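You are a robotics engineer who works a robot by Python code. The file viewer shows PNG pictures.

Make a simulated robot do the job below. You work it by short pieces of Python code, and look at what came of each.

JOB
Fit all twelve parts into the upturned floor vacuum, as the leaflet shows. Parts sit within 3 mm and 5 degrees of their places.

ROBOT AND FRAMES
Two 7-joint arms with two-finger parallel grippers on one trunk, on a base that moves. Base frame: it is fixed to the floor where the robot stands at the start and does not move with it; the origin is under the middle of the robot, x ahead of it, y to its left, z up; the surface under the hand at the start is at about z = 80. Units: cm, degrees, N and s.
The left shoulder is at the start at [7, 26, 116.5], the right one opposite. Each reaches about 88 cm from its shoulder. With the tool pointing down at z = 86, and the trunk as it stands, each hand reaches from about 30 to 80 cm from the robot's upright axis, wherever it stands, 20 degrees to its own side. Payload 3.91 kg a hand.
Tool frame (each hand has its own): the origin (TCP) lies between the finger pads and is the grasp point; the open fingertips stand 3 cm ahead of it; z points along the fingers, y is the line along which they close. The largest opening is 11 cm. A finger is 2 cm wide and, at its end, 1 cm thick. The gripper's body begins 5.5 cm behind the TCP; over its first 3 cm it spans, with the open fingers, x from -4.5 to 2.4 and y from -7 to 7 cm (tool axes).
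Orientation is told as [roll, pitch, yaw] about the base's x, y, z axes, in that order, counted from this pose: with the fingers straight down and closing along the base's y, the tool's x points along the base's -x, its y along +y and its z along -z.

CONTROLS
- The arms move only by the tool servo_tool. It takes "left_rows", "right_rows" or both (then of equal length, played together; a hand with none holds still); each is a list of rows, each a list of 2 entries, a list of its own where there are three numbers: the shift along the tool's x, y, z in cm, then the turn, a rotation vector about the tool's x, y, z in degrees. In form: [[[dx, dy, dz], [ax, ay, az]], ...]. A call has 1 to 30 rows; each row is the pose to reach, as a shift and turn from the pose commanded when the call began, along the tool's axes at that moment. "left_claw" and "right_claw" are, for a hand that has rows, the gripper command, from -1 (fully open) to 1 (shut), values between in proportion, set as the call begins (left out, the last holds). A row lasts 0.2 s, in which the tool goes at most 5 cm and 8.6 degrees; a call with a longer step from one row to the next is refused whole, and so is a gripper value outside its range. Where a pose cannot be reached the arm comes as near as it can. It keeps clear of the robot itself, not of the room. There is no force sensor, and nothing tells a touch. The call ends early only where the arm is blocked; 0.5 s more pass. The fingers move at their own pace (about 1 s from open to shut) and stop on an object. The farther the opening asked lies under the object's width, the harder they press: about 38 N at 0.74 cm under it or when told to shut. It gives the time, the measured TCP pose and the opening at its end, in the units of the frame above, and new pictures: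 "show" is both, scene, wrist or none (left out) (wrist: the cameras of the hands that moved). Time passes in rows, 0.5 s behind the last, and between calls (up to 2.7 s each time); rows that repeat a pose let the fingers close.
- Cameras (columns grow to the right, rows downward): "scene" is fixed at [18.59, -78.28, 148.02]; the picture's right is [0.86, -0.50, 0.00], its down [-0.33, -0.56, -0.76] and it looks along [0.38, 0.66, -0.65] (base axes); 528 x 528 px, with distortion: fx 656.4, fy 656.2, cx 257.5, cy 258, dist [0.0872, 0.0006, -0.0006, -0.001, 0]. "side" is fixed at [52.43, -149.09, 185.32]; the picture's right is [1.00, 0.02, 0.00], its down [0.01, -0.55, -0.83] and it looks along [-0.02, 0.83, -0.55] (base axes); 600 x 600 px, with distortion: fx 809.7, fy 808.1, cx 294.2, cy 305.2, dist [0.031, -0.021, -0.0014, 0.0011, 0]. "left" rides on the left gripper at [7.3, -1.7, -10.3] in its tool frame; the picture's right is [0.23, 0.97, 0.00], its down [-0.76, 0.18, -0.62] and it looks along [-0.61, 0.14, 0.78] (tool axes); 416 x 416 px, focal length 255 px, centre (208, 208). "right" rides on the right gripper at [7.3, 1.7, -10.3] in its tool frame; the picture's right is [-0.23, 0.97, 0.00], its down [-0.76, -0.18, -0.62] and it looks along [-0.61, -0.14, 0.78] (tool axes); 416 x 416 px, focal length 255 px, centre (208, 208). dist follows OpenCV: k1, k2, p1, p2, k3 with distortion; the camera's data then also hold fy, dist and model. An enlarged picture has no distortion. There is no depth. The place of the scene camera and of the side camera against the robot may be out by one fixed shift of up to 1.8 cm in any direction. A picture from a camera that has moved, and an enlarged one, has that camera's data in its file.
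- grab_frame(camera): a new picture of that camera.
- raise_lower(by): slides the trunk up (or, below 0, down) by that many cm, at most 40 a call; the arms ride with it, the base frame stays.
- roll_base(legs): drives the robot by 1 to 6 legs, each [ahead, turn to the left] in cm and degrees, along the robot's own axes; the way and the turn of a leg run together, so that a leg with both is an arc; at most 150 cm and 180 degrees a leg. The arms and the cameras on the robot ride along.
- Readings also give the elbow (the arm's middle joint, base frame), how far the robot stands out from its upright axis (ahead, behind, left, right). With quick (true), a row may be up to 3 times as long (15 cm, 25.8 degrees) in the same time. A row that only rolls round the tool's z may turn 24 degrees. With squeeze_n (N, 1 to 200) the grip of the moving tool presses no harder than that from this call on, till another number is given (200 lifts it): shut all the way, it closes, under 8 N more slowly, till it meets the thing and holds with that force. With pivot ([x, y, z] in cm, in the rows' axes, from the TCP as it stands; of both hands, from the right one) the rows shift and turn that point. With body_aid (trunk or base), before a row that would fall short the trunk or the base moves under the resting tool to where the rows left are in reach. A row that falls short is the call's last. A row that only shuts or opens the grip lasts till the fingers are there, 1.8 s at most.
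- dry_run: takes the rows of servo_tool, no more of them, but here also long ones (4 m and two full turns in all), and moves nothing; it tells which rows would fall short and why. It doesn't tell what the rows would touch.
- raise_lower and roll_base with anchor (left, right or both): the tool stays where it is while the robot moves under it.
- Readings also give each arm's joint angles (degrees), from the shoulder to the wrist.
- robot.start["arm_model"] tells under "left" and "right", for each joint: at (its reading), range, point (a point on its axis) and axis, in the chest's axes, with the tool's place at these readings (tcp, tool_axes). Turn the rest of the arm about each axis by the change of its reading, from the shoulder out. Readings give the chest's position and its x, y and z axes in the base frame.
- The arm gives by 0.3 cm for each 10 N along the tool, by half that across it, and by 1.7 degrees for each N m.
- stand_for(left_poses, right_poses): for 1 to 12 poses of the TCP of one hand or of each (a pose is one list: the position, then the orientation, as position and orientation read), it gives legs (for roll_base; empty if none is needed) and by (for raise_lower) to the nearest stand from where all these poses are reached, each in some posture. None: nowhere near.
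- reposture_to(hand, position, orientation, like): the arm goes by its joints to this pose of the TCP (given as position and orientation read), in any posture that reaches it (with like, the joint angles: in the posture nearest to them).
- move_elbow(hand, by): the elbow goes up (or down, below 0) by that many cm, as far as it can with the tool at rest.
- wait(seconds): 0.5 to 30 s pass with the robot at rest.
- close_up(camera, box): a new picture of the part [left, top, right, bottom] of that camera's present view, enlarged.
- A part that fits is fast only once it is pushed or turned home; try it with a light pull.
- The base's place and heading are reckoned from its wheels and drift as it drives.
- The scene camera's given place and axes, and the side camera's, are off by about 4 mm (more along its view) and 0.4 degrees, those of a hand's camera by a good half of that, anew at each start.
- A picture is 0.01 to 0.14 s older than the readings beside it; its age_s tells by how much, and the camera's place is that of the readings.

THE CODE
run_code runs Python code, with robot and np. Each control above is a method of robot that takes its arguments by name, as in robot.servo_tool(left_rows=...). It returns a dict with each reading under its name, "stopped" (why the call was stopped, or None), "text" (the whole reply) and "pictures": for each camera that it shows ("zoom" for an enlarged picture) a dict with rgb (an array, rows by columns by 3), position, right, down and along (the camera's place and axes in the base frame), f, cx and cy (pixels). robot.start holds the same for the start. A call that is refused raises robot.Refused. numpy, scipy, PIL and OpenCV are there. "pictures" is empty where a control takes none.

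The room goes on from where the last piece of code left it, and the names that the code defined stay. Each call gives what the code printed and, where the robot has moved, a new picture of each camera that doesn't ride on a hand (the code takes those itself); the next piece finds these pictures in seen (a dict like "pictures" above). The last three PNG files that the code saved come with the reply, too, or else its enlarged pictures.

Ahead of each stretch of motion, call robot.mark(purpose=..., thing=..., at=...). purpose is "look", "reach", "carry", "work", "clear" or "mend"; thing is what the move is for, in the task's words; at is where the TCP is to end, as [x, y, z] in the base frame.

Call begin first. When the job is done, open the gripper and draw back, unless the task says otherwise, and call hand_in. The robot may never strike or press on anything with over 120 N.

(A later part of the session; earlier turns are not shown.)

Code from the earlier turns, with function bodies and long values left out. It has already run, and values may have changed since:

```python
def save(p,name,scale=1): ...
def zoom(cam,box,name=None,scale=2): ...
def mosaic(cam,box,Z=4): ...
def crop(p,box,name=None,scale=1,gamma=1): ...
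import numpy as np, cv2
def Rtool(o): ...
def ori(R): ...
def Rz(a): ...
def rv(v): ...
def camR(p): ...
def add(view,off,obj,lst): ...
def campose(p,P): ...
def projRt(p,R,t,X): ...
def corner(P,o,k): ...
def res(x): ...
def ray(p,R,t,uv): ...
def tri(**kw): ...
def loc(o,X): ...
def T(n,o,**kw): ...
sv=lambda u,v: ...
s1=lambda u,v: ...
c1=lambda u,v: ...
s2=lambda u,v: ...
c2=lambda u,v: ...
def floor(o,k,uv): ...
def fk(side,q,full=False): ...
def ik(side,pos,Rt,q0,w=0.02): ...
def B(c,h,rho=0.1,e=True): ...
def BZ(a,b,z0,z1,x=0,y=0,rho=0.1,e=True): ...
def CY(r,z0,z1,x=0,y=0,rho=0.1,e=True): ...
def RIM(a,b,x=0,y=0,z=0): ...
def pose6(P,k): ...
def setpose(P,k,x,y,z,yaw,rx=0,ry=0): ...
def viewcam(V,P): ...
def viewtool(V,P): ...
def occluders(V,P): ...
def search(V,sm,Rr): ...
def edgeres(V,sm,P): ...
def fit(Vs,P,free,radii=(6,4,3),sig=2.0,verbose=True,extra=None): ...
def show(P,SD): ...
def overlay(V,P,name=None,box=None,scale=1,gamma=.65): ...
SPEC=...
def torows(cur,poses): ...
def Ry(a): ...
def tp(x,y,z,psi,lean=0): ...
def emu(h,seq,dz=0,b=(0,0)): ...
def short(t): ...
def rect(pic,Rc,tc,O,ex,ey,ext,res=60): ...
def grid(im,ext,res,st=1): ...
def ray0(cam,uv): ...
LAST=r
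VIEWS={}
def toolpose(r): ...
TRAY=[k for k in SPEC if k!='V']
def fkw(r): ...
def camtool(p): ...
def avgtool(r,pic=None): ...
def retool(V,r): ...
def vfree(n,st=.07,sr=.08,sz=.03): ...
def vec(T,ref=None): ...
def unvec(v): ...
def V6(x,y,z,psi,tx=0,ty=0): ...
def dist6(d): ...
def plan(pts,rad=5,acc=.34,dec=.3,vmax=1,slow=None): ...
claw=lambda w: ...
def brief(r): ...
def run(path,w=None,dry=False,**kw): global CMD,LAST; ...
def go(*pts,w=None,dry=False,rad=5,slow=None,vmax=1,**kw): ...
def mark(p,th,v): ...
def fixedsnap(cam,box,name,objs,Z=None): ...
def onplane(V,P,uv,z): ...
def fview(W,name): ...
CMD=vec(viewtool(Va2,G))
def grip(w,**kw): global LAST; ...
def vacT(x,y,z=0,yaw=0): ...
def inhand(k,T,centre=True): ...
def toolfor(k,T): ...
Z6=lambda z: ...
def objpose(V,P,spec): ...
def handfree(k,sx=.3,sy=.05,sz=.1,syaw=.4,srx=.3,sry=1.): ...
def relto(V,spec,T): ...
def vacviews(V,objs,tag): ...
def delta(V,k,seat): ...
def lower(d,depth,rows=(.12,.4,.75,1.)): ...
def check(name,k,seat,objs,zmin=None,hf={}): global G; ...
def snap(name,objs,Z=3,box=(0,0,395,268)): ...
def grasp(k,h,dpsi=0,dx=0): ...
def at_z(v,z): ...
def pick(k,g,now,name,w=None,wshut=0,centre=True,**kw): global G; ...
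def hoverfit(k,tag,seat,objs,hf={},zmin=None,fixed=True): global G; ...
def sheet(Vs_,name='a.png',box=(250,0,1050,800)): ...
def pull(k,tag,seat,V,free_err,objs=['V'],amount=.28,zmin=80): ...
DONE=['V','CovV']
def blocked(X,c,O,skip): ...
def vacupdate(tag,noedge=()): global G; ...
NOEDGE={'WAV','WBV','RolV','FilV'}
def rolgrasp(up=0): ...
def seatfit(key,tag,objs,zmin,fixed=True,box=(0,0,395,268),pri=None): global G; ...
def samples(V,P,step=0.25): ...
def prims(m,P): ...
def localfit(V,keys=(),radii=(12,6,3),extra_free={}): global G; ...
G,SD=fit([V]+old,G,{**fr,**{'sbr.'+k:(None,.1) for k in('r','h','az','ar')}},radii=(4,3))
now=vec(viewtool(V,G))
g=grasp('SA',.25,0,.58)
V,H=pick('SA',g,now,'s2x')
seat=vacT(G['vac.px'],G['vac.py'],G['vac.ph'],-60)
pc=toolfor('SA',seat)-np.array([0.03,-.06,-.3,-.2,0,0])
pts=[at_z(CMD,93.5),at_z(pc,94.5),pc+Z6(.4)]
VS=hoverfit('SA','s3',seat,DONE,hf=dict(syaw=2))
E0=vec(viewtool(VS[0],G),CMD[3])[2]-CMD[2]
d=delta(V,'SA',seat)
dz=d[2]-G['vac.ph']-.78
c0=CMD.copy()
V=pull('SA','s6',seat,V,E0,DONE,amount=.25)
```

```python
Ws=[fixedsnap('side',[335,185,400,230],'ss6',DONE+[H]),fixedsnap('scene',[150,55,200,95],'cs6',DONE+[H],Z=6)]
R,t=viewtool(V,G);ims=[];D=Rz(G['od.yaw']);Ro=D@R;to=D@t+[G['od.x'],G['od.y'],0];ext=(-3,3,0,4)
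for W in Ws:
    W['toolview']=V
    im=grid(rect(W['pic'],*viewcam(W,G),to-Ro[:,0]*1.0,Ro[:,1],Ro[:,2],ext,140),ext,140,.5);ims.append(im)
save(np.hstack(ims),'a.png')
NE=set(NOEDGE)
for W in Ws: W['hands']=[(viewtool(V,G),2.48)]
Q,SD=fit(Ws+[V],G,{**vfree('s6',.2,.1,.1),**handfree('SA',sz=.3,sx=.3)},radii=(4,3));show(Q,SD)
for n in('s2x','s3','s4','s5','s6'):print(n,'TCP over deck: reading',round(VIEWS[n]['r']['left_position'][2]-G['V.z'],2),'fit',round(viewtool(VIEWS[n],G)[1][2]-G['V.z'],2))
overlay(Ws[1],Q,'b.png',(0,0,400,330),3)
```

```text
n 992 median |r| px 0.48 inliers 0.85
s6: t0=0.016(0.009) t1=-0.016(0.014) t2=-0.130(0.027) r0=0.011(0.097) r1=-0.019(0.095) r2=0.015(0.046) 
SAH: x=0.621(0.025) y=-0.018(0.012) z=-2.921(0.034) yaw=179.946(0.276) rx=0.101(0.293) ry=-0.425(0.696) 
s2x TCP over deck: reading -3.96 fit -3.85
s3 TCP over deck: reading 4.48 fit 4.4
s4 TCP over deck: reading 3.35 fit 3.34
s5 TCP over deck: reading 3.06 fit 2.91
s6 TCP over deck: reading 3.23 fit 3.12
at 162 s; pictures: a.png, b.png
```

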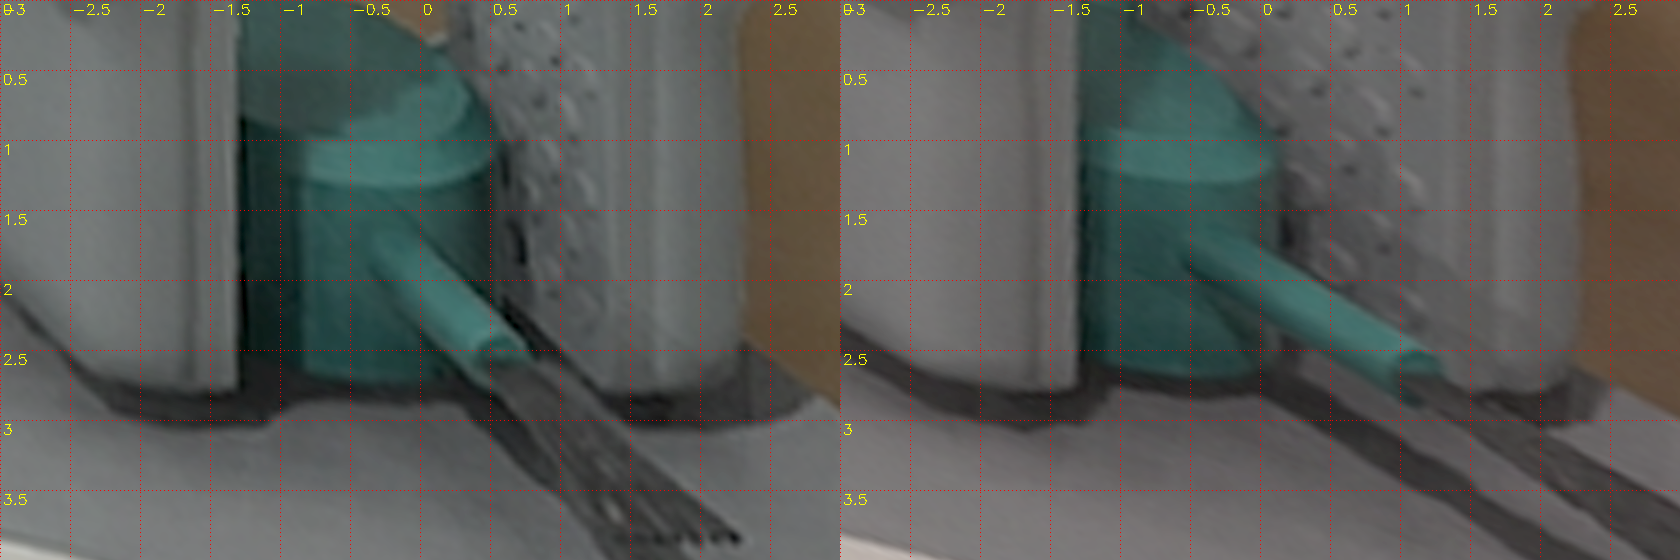

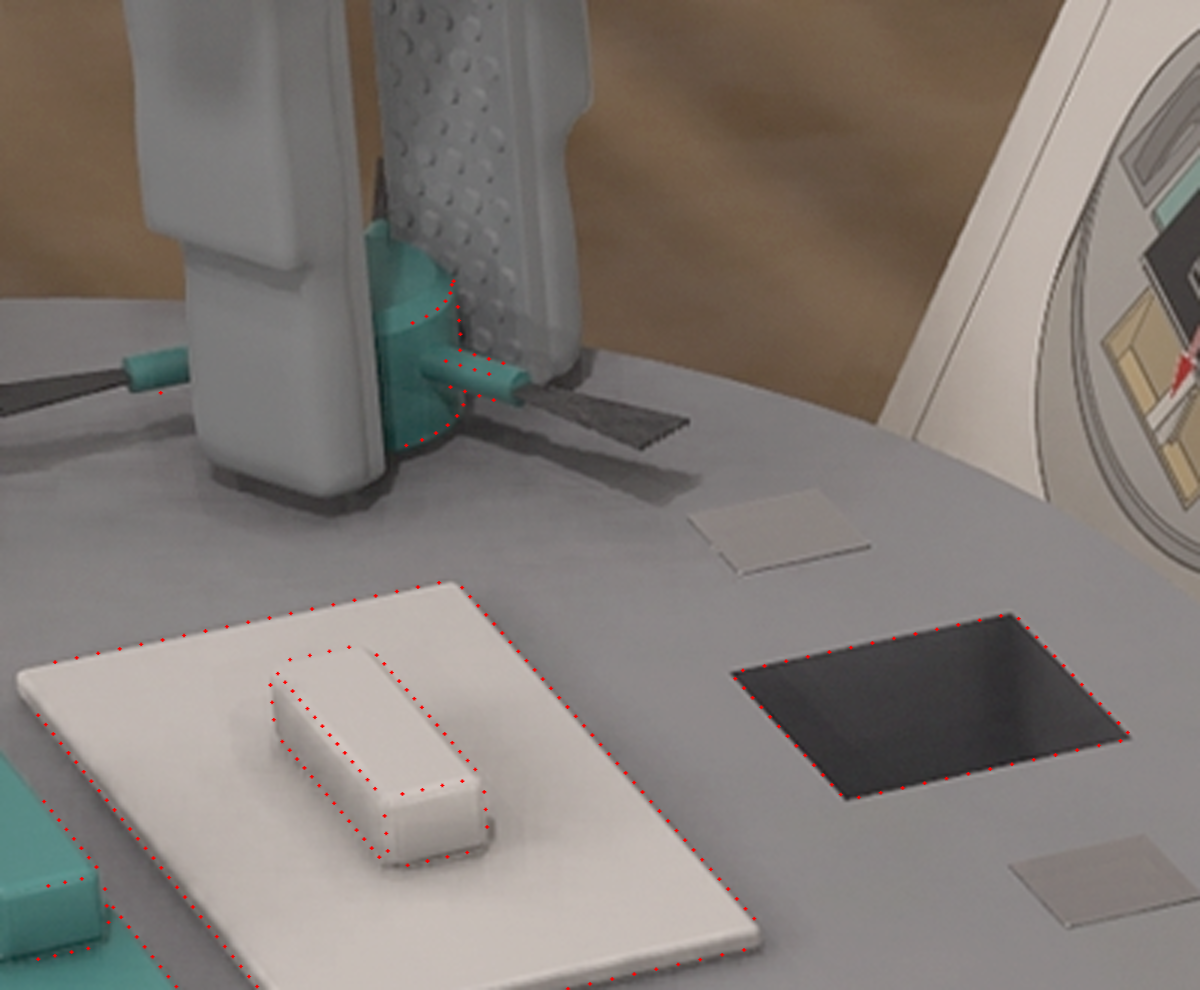

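```python
c0=CMD+[.03,-.05,0,0,0,0]
mark('work','side brush',CMD+Z6(-.2))
pth=[c0+Z6(-.45),c0+Z6(-1.05),c0+Z6(-1.6)];run(pth,dry=True);run(pth)
V=check('s7','SA',seat,DONE,zmin=80,hf=dict(sz=.05))
V=pull('SA','s8',seat,V,E0,DONE,amount=.22);overlay(V,G,'a.png',(250,50,1050,800),.7)
```

```text
3 rows every row is in reach
t 162.8 pos [67.06, 40.97, 90.24] ori [0.4, 0.1, -63.9] grip 2.48 q [35.4, 82.4, -131.2, 40.2, 7.8, 43.4, 75.6] elbow [51.68, 23.9, 129.32] chest z 136.31 
   reading-cmd [-0.02 -0.1   1.08 -0.1   0.27 -0.24] 3 rows
n 259 median |r| px 0.53 inliers 0.85
s7: t0=-0.023(0.009) t1=0.041(0.015) t2=-0.072(0.031) r0=0.013(0.098) r1=-0.026(0.096) r2=0.020(0.048) 
SAH: x=0.616(0.027) y=-0.030(0.013) z=-2.904(0.041) yaw=180.079(0.234) rx=0.073(0.292) ry=-0.564(0.470) 
part - seat, vacuum axes: d [ 0.032  0.056 -1.054] rot [-0.23 -0.61  0.22]
actual-cmd [-0.02 -0.02  1.02 -0.06  0.28 -0.24]
pressed with about 44 N
t 163.7 pos [67.06, 41.02, 90.58] ori [-0.1, -0.3, -63.8] grip 2.48 q [44.3, 84.8, -134.9, 44.6, 0.8, 41.8, 69.4] elbow [51.58, 24.33, 130.79] chest z 136.3 
   reading-cmd [-0.03 -0.03 -0.11 -0.02 -0.19  0.01] 2 rows
n 286 median |r| px 0.53 inliers 0.86
s8: t0=0.014(0.009) t1=0.057(0.015) t2=-0.127(0.030) r0=0.015(0.097) r1=-0.043(0.096) r2=-0.016(0.046) 
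SAH: x=0.629(0.028) y=-0.018(0.013) z=-2.893(0.045) yaw=179.961(0.231) rx=0.113(0.291) ry=-0.584(0.462) 
part - seat, vacuum axes: d [-0.008  0.07  -0.791] rot [-0.64 -0.45  0.14]
actual-cmd [-0.03  0.01 -0.26 -0.02 -0.12 -0.01]
rise 0.253
at 164 s; pictures: scene, side, a.png
```

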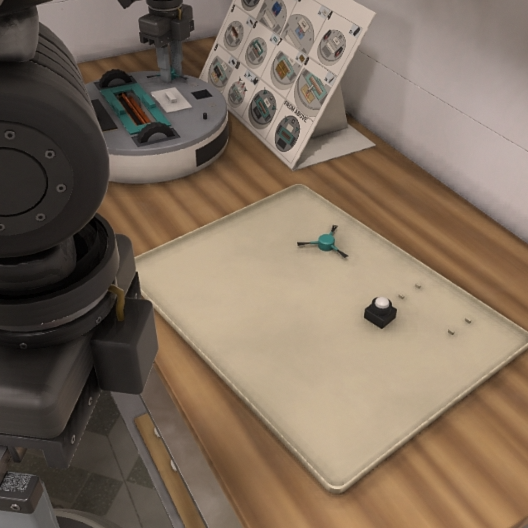

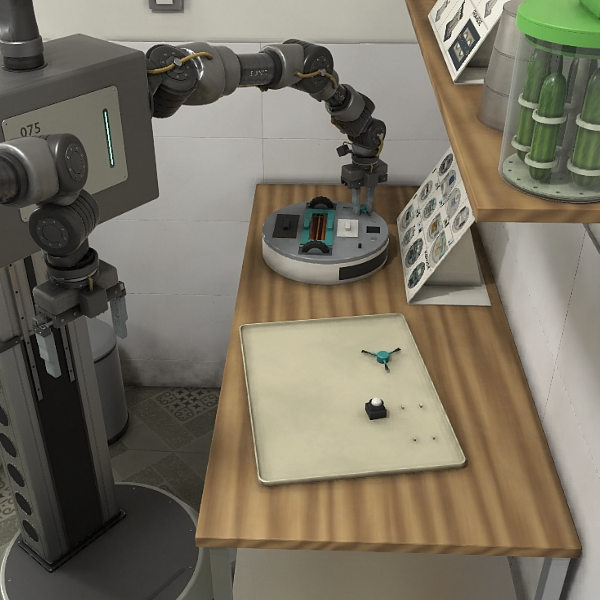

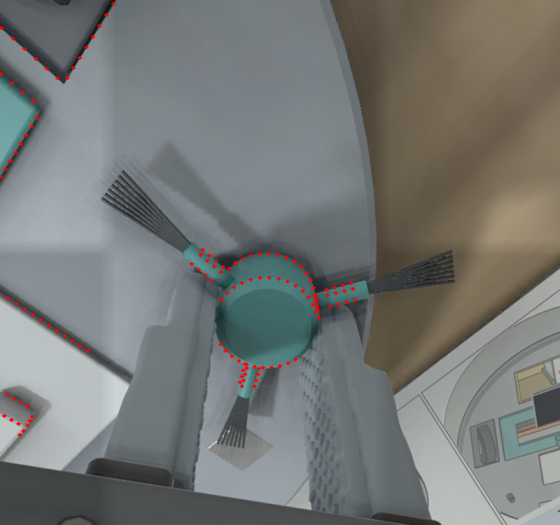

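```python
c0=CMD+[0,-.05,0,0,0,0]
mark('carry','side brush',c0+Z6(-.3))
run([c0+Z6(-.3),c0+Z6(-.8),c0+Z6(-.3)])
mark('clear','side brush',CMD)
grip(4.2)
setpose(G,'SAV',G['vac.px'],G['vac.py'],0,-60);SPEC['SAV']=('sbr','SAV','vac')
print({k:round(v,3) for k,v in G.items() if k.startswith(('SAV','vac.p','sbr','cas','vac.c','Cas.','SB.'))})
print(SPEC)
```

```text
t 164.7 pos [67.21, 40.91, 90.33] ori [-0.1, -0.3, -63.8] grip 2.48 q [42.3, 84.1, -134.1, 43.7, 2.4, 42.1, 70.9] elbow [51.79, 24.0, 130.28] chest z 136.32 
   reading-cmd [ 0.12 -0.09 -0.08 -0.03 -0.22  0.02] 3 rows
t 165.3 pos [67.14, 40.89, 90.21] ori [-0.1, -0.2, -63.8] grip 4.2 q [42.5, 84.2, -134.2, 44.0, 2.1, 41.8, 70.7] elbow [51.79, 24.0, 130.28] chest z 136.31 
{'vac.ca': 3.394, 'vac.cx': 13.8, 'vac.pr': 0.389, 'vac.ph': 1.031, 'vac.px': 10.594, 'vac.py': 9.407, 'cas.a': 3.233, 'cas.h': 1.763, 'cas.r': 1.406, 'cas.hh': 2.786, 'sbr.r': 1.315, 'sbr.h': 1.482, 'Cas.x': 66.069, 'Cas.y': -30.039, 'Cas.z': 0, 'Cas.yaw': -75.21, 'Cas.rx': 0, 'Cas.ry': 0, 'SB.x': 68.738, 'SB.y': -13.001, 'SB.z': 0, 'SB.yaw': -83.452, 'SB.rx': 0, 'SB.ry': 0, 'sbr.az': 0.9, 'sbr.ar': 0.208, 'SAV.x': 10.594, 'SAV.y': 9.407, 'SAV.z': 0, 'SAV.yaw': -60, 'SAV.rx': 0, 'SAV.ry': 0}
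{'V': ('vac', 'V', 'w'), 'Bat': ('bat', 'Bat', 'tray'), 'Cov': ('cov', 'Cov', 'tray'), 'WA': ('whe', 'WA', 'tray'), 'WB': ('whe', 'WB', 'tray'), 'Fil': ('fil', 'Fil', 'tray'), 'Bin': ('bin', 'Bin', 'tray'), 'Lid': ('lid', 'Lid', 'tray'), 'Cas': ('cas', 'Cas', 'tray'), 'Gua': ('gua', 'Gua', 'tray'), 'SA': ('sbr', 'SA', 'tray'), 'SB': ('sbr', 'SB', 'tray'), 'Rol': ('rol', 'Rol', 'tray'), 'CovV': ('cov', 'CovV', 'vac'), 'WAV': ('whe', 'WAV', 'vac'), 'WBV': ('whe', 'WBV', 'vac'), 'RolV': ('rol', 'RolV', 'vac'), 'GuaV': ('gua', 'GuaV', 'vac'), 'BinV': ('bin', 'BinV', 'vac'), 'FilV': ('fil', 'FilV', 'vac'), 'LidV': ('lid', 'LidV', 'vac'), 'SAV': ('sbr', 'SAV', 'vac')}
at 165 s; pictures: scene, side
```

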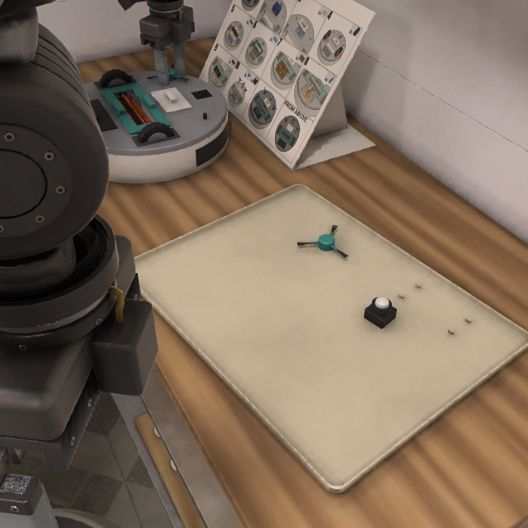

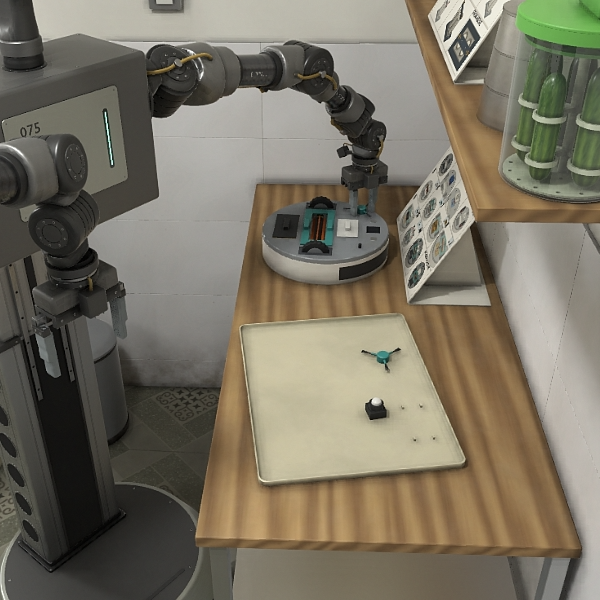

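```python
L=seatfit('SAV','sa_rel',DONE,G['V.z']+.03,pri={'SAV.yaw':(None,5)})
zoom('scene',(200,0,380,180),'b.png',5)
```

```text
n 2400 median |r| px 0.51 inliers 0.83
sa_rel: t0=0.056(0.008) t1=-0.016(0.014) t2=-0.060(0.025) r0=0.004(0.096) r1=-0.015(0.096) r2=0.008(0.048) 
SAV: x=10.647(0.019) y=9.421(0.017) z=0.012(0.020) yaw=-60.019(0.395) rx=0.450(0.742) ry=0.212(0.479) 
at 165 s; pictures: a.png
```

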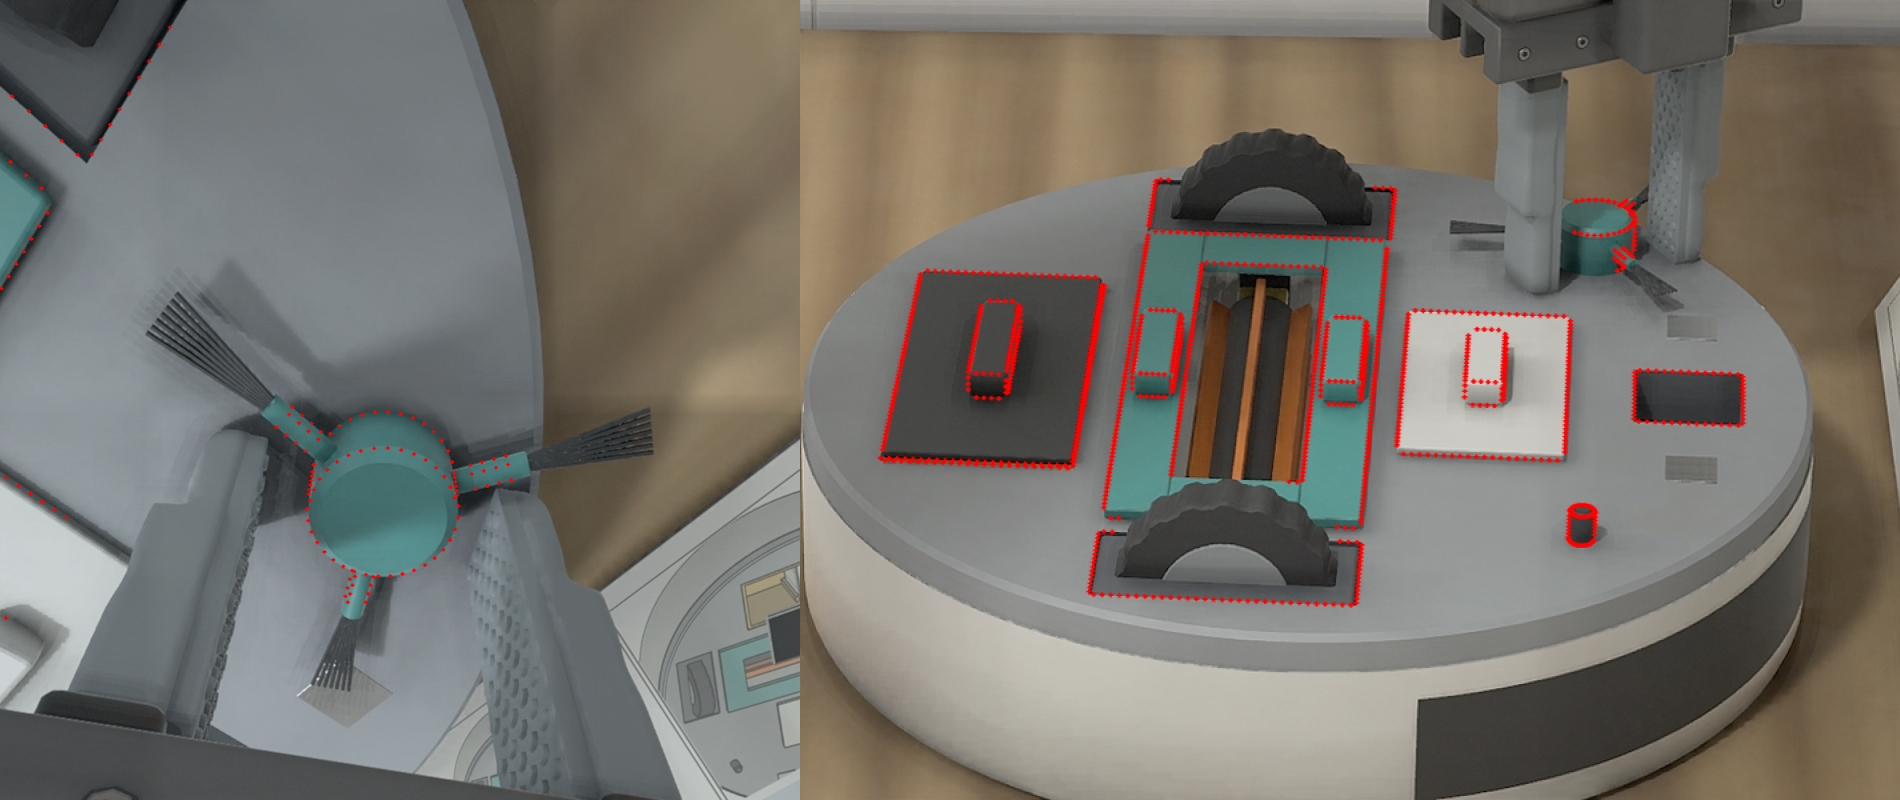

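```python
DONE.append('SAV')
g=grasp('SB',.3,0,.58);print(g)
hv=g+Z6(2.8)
mark('reach','side brush',g)
go(at_z(CMD,94.5),at_z(hv,93.5)+[0,6,0,0,0,0],hv,rad=(2.2,5))
V=snap('sb_hov',TRAY);now=localfit(V,['SB']);print('now',now.round(2),'actual-cmd',(now-CMD).round(2))
g=grasp('SB',.3,0,.58);print(g.round(2));overlay(V,G,'a.png')
```

```text
[ 68.80402966 -13.57766975  83.63783282 -83.45239922   0.
   0.        ]
t 169.1 pos [68.88, -13.83, 86.34] ori [-0.1, -0.1, -83.4] grip 4.2 q [62.8, 54.3, -94.6, 83.3, -61.2, -12.2, 72.2] elbow [61.31, 5.01, 124.5] chest z 135.88 
   reading-cmd [ 0.03 -0.21 -0.11  0.07 -0.12  0.09] 17 rows
n 91 median |r| px 0.55 inliers 0.78
sb_hov: t0=-0.008(0.111) t1=0.005(0.111) t2=0.002(0.043) r0=0.001(0.100) r1=0.000(0.100) r2=0.001(0.100) 
SB: x=68.788(0.112) y=-13.034(0.113) yaw=-83.570(0.350) 
now [ 6.877e+01 -1.367e+01  8.632e+01 -8.335e+01 -5.000e-02  4.000e-02] actual-cmd [-0.04 -0.09 -0.12  0.1  -0.05  0.04]
[ 68.85 -13.61  83.64 -83.57   0.     0.  ]
at 169 s; pictures: scene, side, a.png
```

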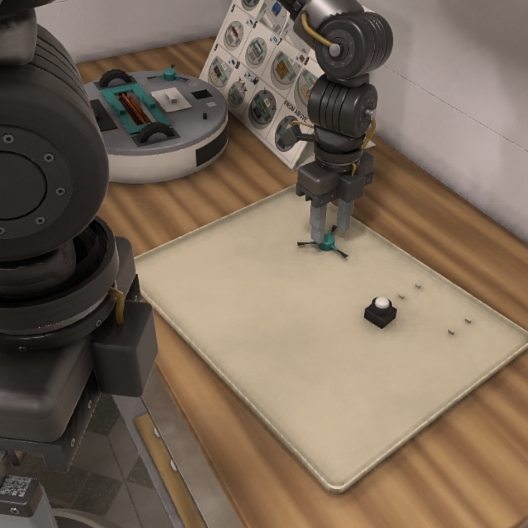

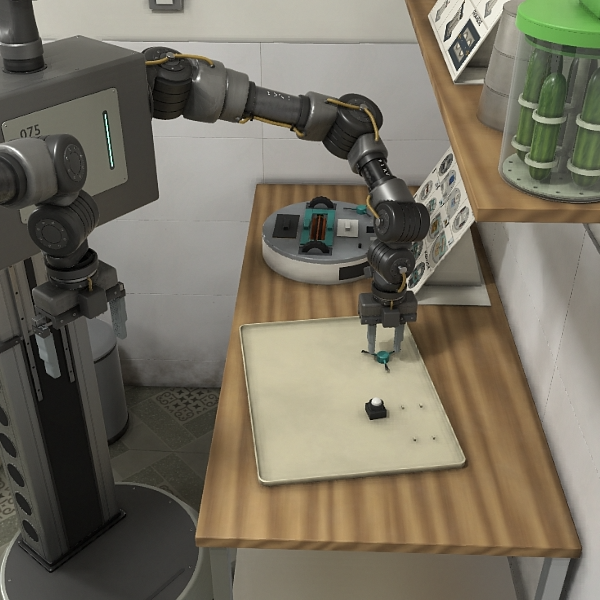

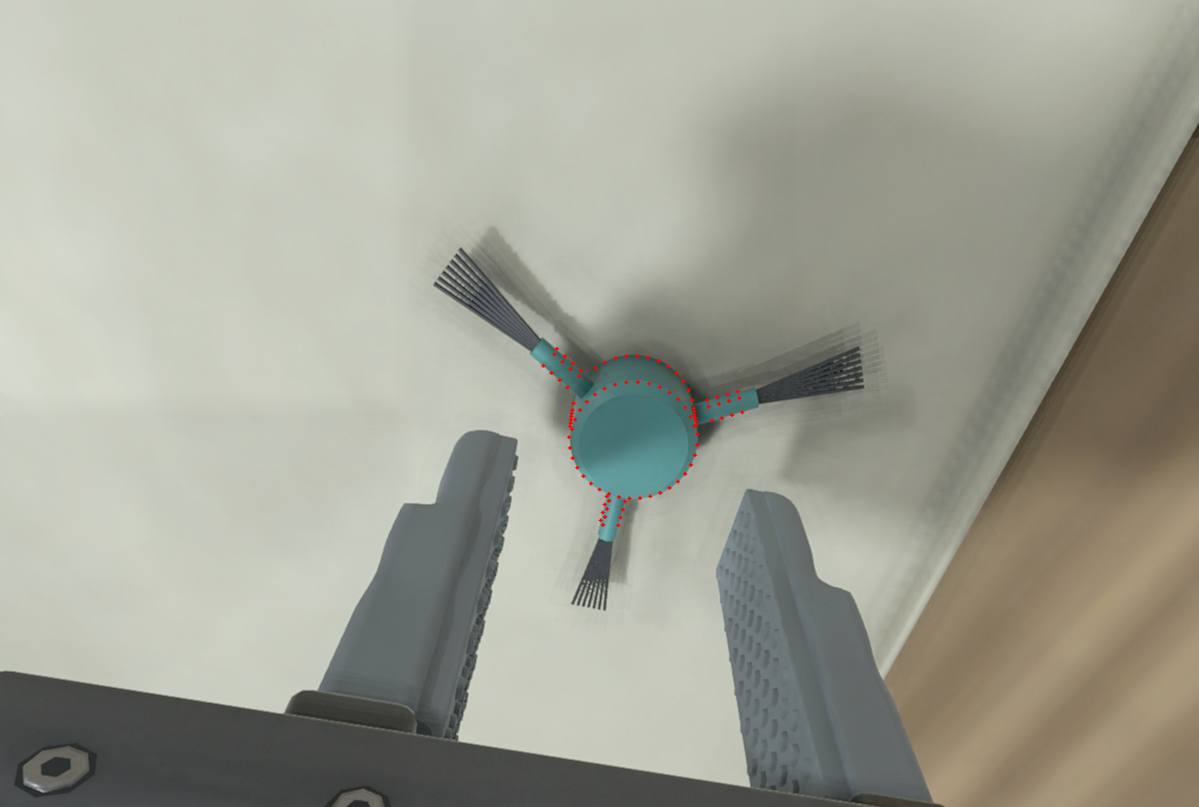

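```python
print({k:round(v,3) for k,v in G.items() if k.startswith('SAH')})
V,H=pick('SB',g+Z6(.08),now,'sb_grip')
print({k:round(v,3) for k,v in G.items() if k.startswith('SBH')})
overlay(V,G,'a.png')
```

```text
{'SAH.x': 0.629, 'SAH.y': -0.018, 'SAH.z': -2.893, 'SAH.yaw': 179.961, 'SAH.rx': 0.113, 'SAH.ry': -0.584}
t 170.1 pos [68.91, -13.76, 83.8] ori [-0.1, -0.1, -83.8] grip 4.2 q [60.4, 52.3, -95.1, 78.8, -58.1, -11.8, 69.1] elbow [60.85, 4.51, 123.01] chest z 135.88 
   reading-cmd [ 0.04 -0.22 -0.04 -0.16 -0.16  0.11] 3 rows
t 170.9 pos [68.92, -13.76, 83.77] ori [-0.1, 0.0, -83.9] grip 2.47 q [60.3, 52.3, -95.1, 78.7, -58.1, -11.8, 69.1] elbow [60.85, 4.51, 123.01] chest z 135.88 
n 76 median |r| px 0.94 inliers 0.68
sb_grip: t0=-0.015(0.111) t1=-0.005(0.111) t2=-0.006(0.044) r0=0.000(0.100) r1=0.002(0.100) r2=-0.001(0.100) 
SB: x=68.882(0.112) y=-13.003(0.114) yaw=-83.309(0.347) 
actual-cmd [ 0.05 -0.18 -0.12 -0.16 -0.07  0.14] actual-wanted [ 0.08 -0.09  0.   -0.27 -0.01  0.1 ]
in hand [ 0.7  -0.03 -3.2 ] [ 1.0000e-01 -0.0000e+00 -1.7947e+02]
{'SBH.x': np.float64(0.701), 'SBH.y': 0, 'SBH.z': np.float64(-3.201), 'SBH.yaw': -180, 'SBH.rx': 0, 'SBH.ry': np.float64(-0.0)}
at 171 s; pictures: scene, side, a.png
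```

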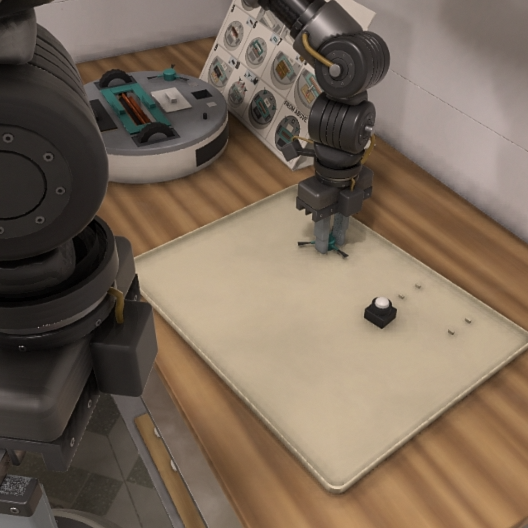

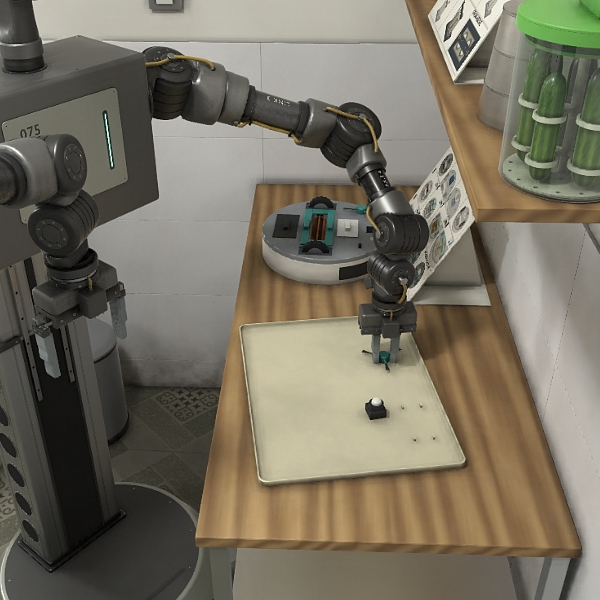

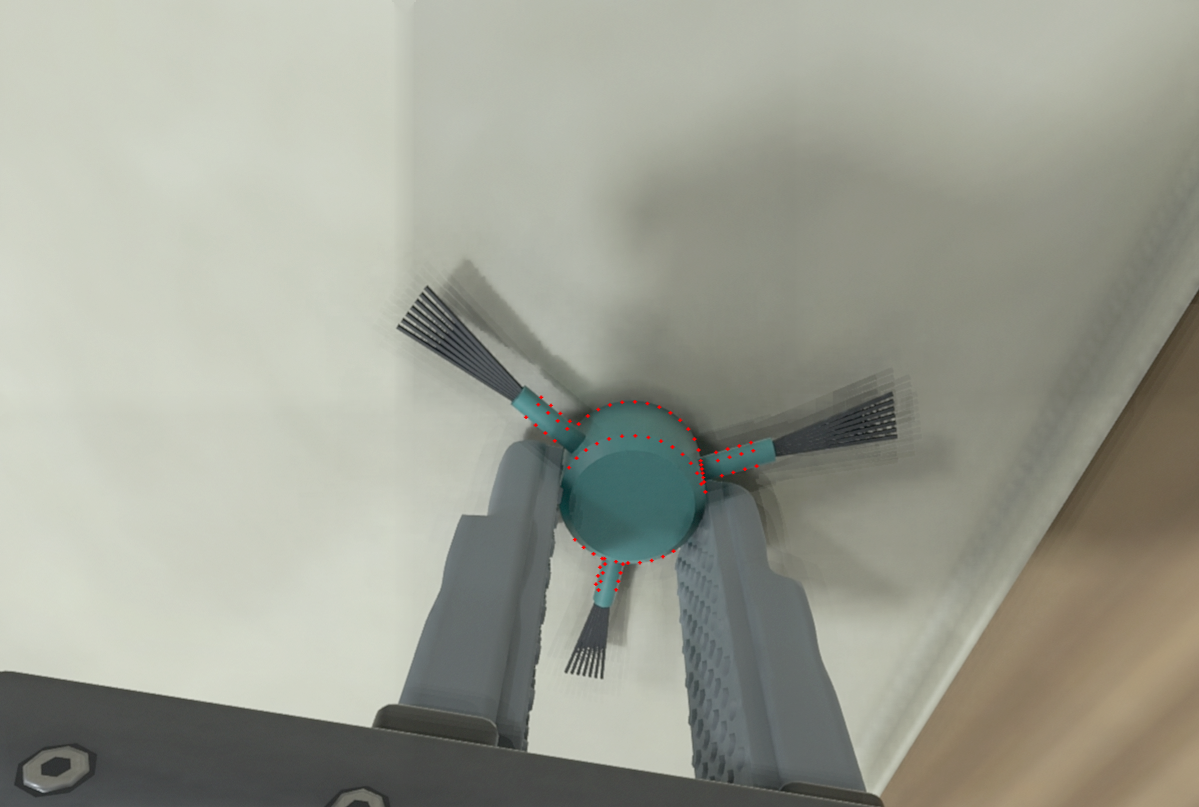

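```python
TRAY.remove('SB')
k='SB';seat=vacT(G['vac.px'],-G['vac.py'],G['vac.ph'],-60)
pc=toolfor(k,seat)-np.array([.03,-.06,-.3,-.2,0,0]);print(pc.round(2))
mark('carry','side brush',pc+Z6(-1))
go(at_z(CMD,88.5),at_z(pc,94.3)+[0,-12,0,0,0,0],at_z(pc,94.3),pc+Z6(.4),rad=(3,5,1.8))
VS=hoverfit(k,'sb_h1',seat,DONE,hf=dict(syaw=1.5));sheet(VS)
d=delta(VS[0],k,seat);print('delta',d.round(2));E0=vec(viewtool(VS[0],G),CMD[3])[2]-CMD[2]
```

```text
[ 65.76  22.21  91.87 -63.79   0.     0.  ]
t 174.0 pos [65.73, 21.9, 92.01] ori [-0.1, -0.2, -63.8] grip 2.47 q [49.4, 94.1, -98.2, 86.6, -41.4, 5.4, 59.9] elbow [49.9, 25.79, 135.65] chest z 136.23 
   reading-cmd [-0.04 -0.29 -0.29 -0.01 -0.21  0.03] 13 rows
vacuum moved by [-0.01  0.01  0.  ]
part - seat, vacuum axes: d [-0.011 -0.117  0.425] rot [-0.13  0.14  0.7 ]
n 1971 median |r| px 0.51 inliers 0.84
sb_h1: t0=0.034(0.010) t1=0.073(0.010) t2=0.011(0.014) r0=-0.011(0.090) r1=0.027(0.090) r2=0.001(0.037) 
SBH: x=0.714(0.023) y=-0.026(0.012) z=-3.196(0.028) yaw=-179.500(0.307) rx=0.045(0.294) ry=0.337(0.659) 
part - seat, vacuum axes: d [-0.005 -0.12   0.404] rot [0.13 0.25 0.73]
actual-cmd [ 0.01 -0.19 -0.3   0.03 -0.18  0.13]
delta [-0.01  0.12 -0.4  -0.73 -0.15 -0.24]
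at 174 s; pictures: scene, side, a.png
```

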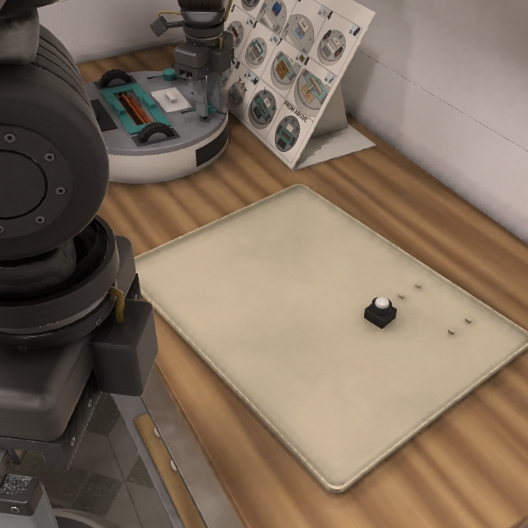

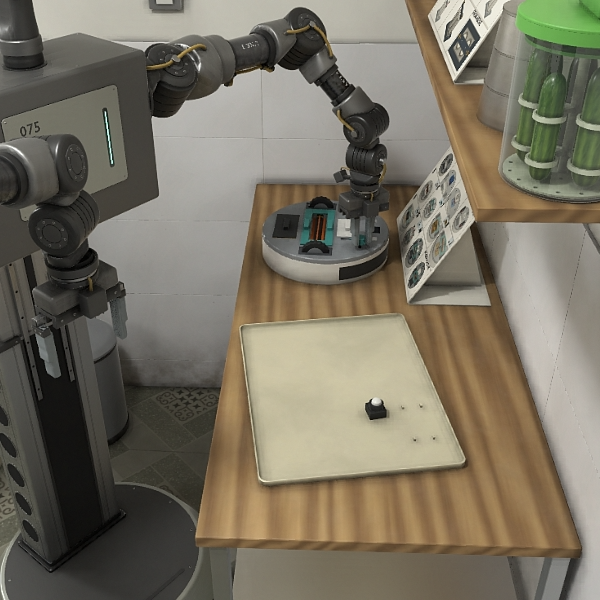

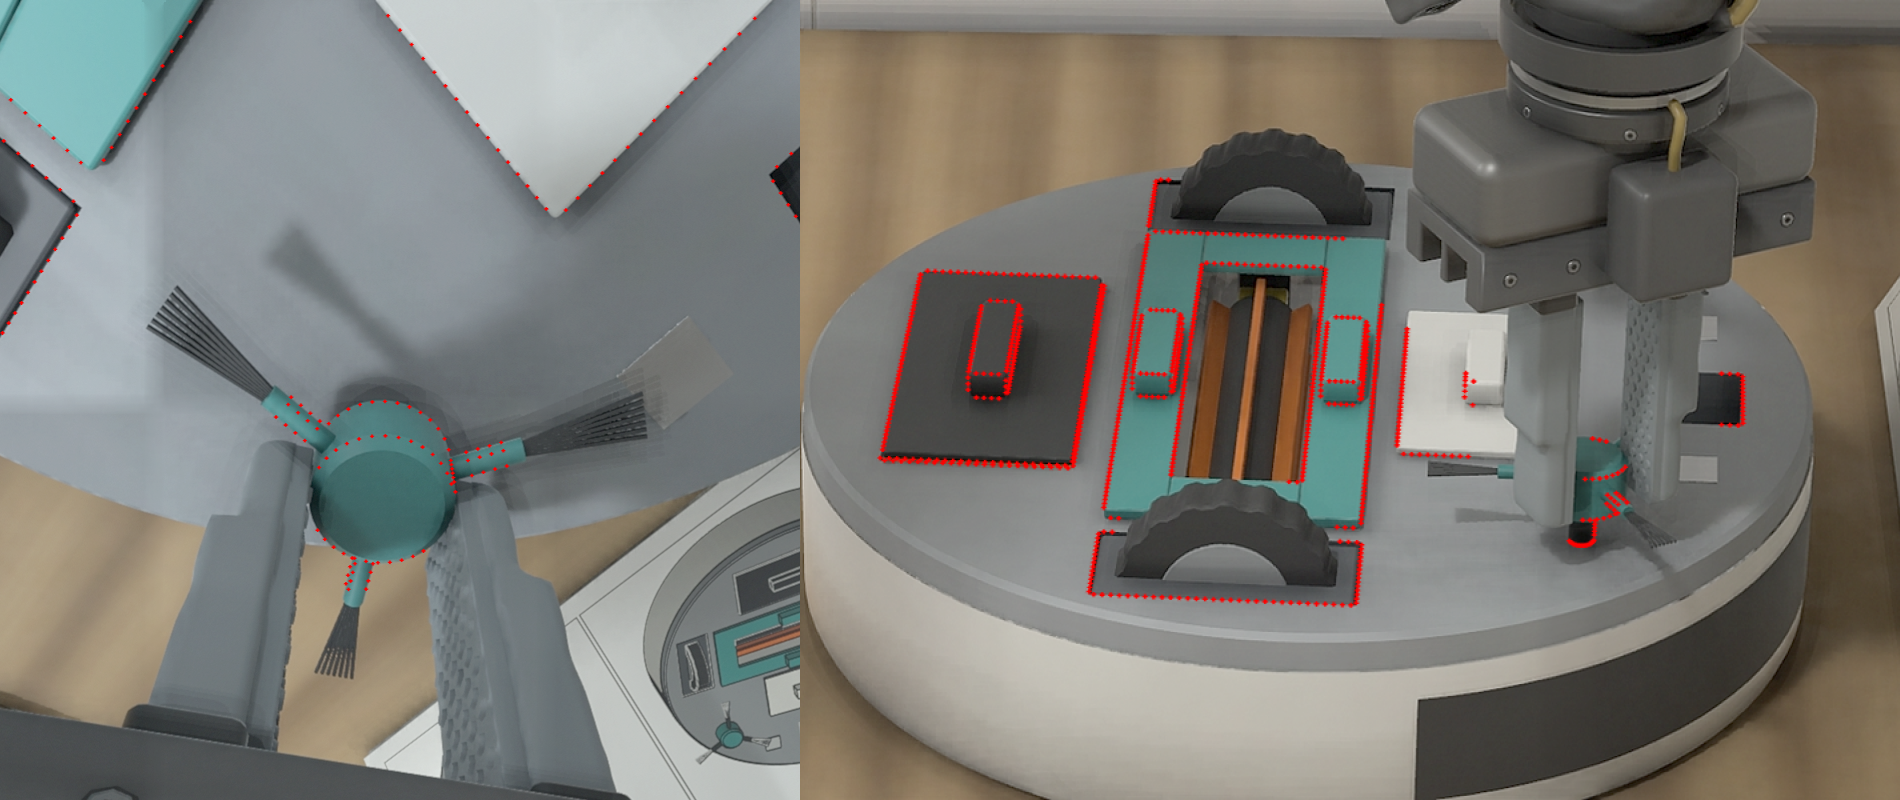

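```python
p=zoom('left',(266,156,416,306));
from PIL import Image
Image.fromarray(p['rgb']).resize((1000,1000),Image.LANCZOS).save('c.png')
p=zoom('scene',(240,70,330,160));Image.fromarray(p['rgb']).resize((1000,1000),Image.LANCZOS).save('d.png')
import glob;print(glob.glob('*.png'))
```

```text
['a.png', 'c.png', 'd.png', 'b.png']
at 174 s; pictures: c.png, d.png
```

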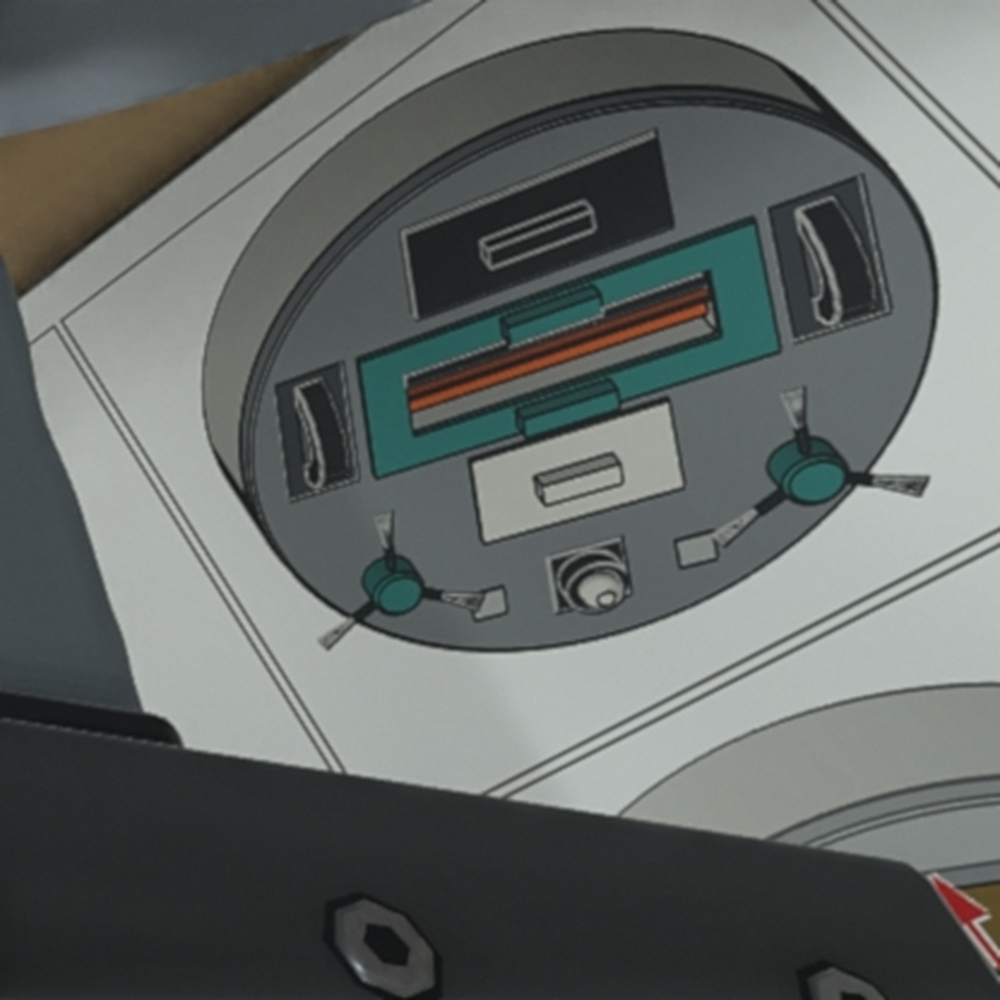

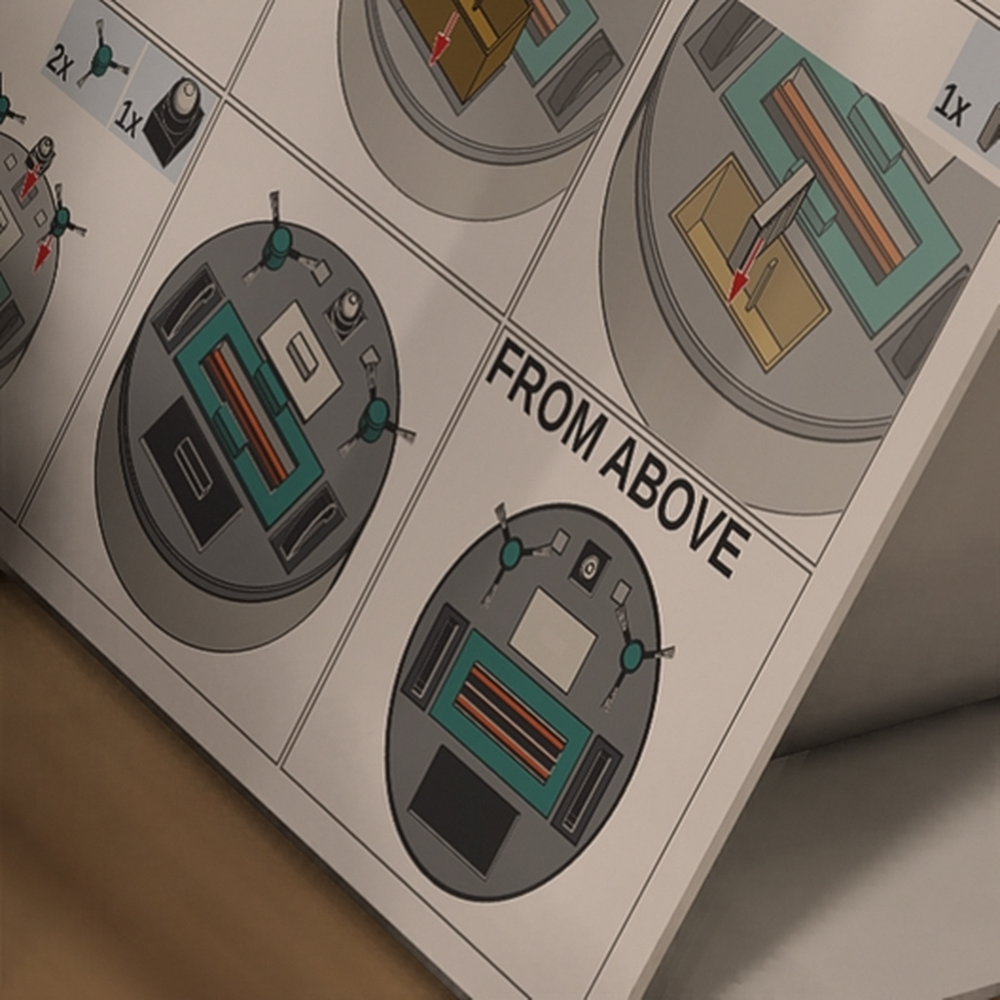

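```python
d2=d.copy();d2[:2]+=[-.01,.02];d2[4:]*=.6
mark('work','side brush',CMD+Z6(-1.4))
lower(d2,.62)
V=check('sb_c1',k,seat,DONE,hf=dict(syaw=1));overlay(V,G,'a.png')
```

```text
t 175.3 pos [65.83, 22.14, 91.18] ori [-0.2, -0.1, -64.3] grip 2.47 q [48.4, 93.0, -99.0, 85.2, -39.6, 5.9, 59.4] elbow [50.56, 25.91, 135.21] chest z 136.23 
   reading-cmd [ 0.07 -0.23 -0.14  0.2  -0.1   0.26] 5 rows
n 202 median |r| px 0.34 inliers 0.88
sb_c1: t0=-0.014(0.009) t1=0.049(0.008) t2=0.001(0.014) r0=-0.011(0.089) r1=0.028(0.087) r2=0.049(0.036) 
SBH: x=0.715(0.028) y=-0.026(0.013) z=-3.183(0.047) yaw=-179.531(0.298) rx=0.064(0.294) ry=0.312(0.463) 
part - seat, vacuum axes: d [-0.038  0.077 -0.47 ] rot [0.11 0.25 0.2 ]
actual-cmd [ 0.   -0.14 -0.16  0.26 -0.1   0.3 ]
at 175 s; pictures: scene, side, a.png
```

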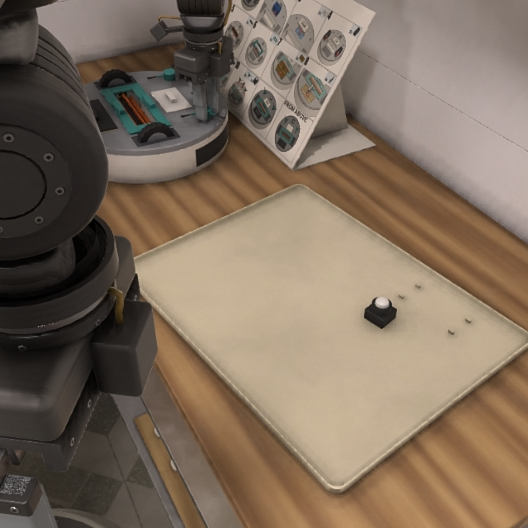

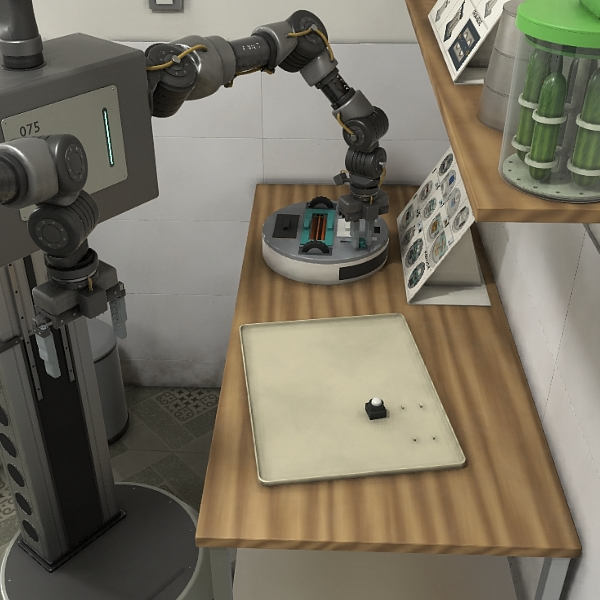

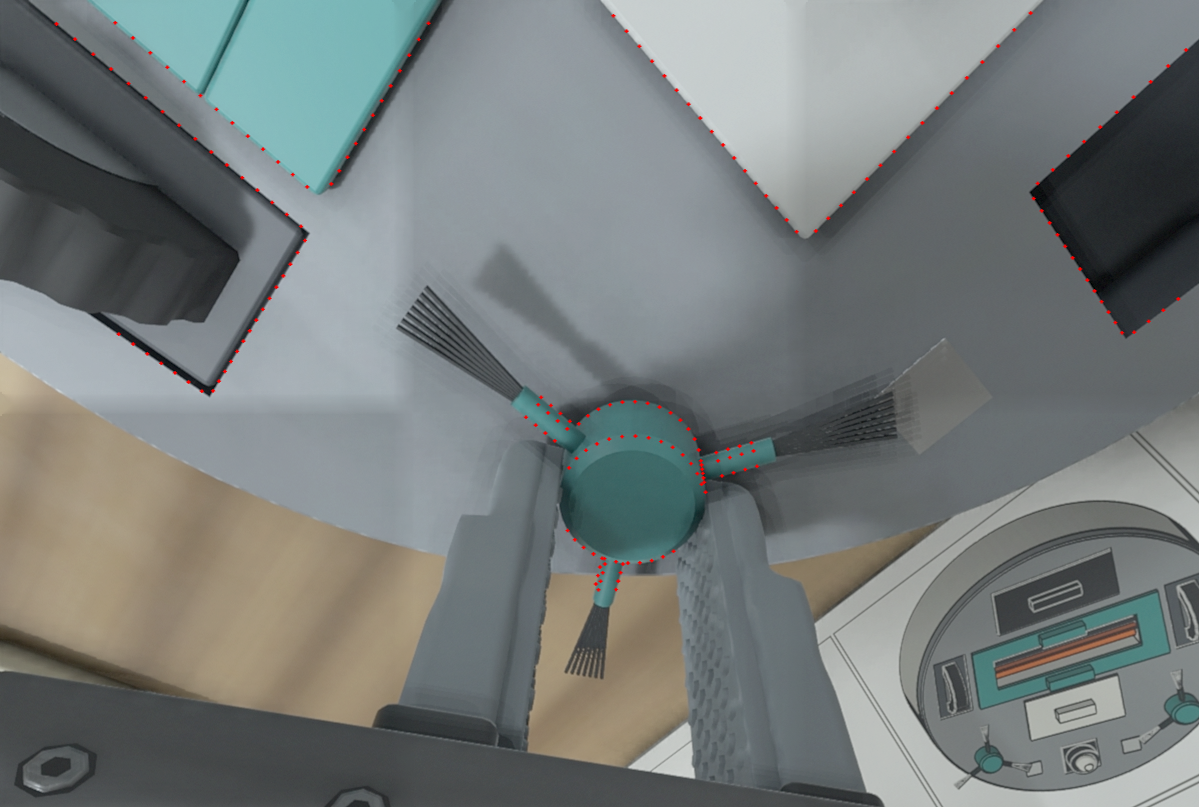

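```python
d=delta(V,k,seat);print(d.round(2))
d2=d.copy();d2[:2]*=.8;d2[3:]=0
base=CMD+d2*[1,1,0,1,1,1];dz=d[2]-G['vac.ph']-.85
run([base+Z6(dz*f) for f in (.1,.35,.65,1)])
V=check('sb_c2',k,seat,DONE,hf=dict(syaw=1));overlay(V,G,'a.png')
print('force ~',(vec(viewtool(V,G))[2]-CMD[2]-E0)/.03)
```

```text
[ 0.02 -0.07  0.47 -0.2  -0.12 -0.24]
t 176.5 pos [65.75, 22.06, 90.58] ori [0.2, -0.2, -64.3] grip 2.47 q [47.6, 92.0, -99.5, 83.9, -38.2, 6.1, 59.6] elbow [50.85, 25.53, 134.74] chest z 136.38 
   reading-cmd [ 0.03 -0.25  0.75  0.25  0.04 -0.13] 4 rows
n 197 median |r| px 0.39 inliers 0.86
sb_c2: t0=-0.046(0.008) t1=0.002(0.007) t2=-0.030(0.014) r0=-0.022(0.088) r1=0.031(0.088) r2=0.018(0.036) 
SBH: x=0.715(0.029) y=-0.026(0.013) z=-3.176(0.047) yaw=-179.465(0.311) rx=0.079(0.294) ry=0.274(0.464) 
part - seat, vacuum axes: d [ 0.002 -0.009 -0.986] rot [ 0.28 -0.12  0.3 ]
actual-cmd [ 0.01 -0.18  0.72  0.3   0.08 -0.05]
force ~ 33.98822332871276
at 177 s; pictures: scene, side, a.png
```

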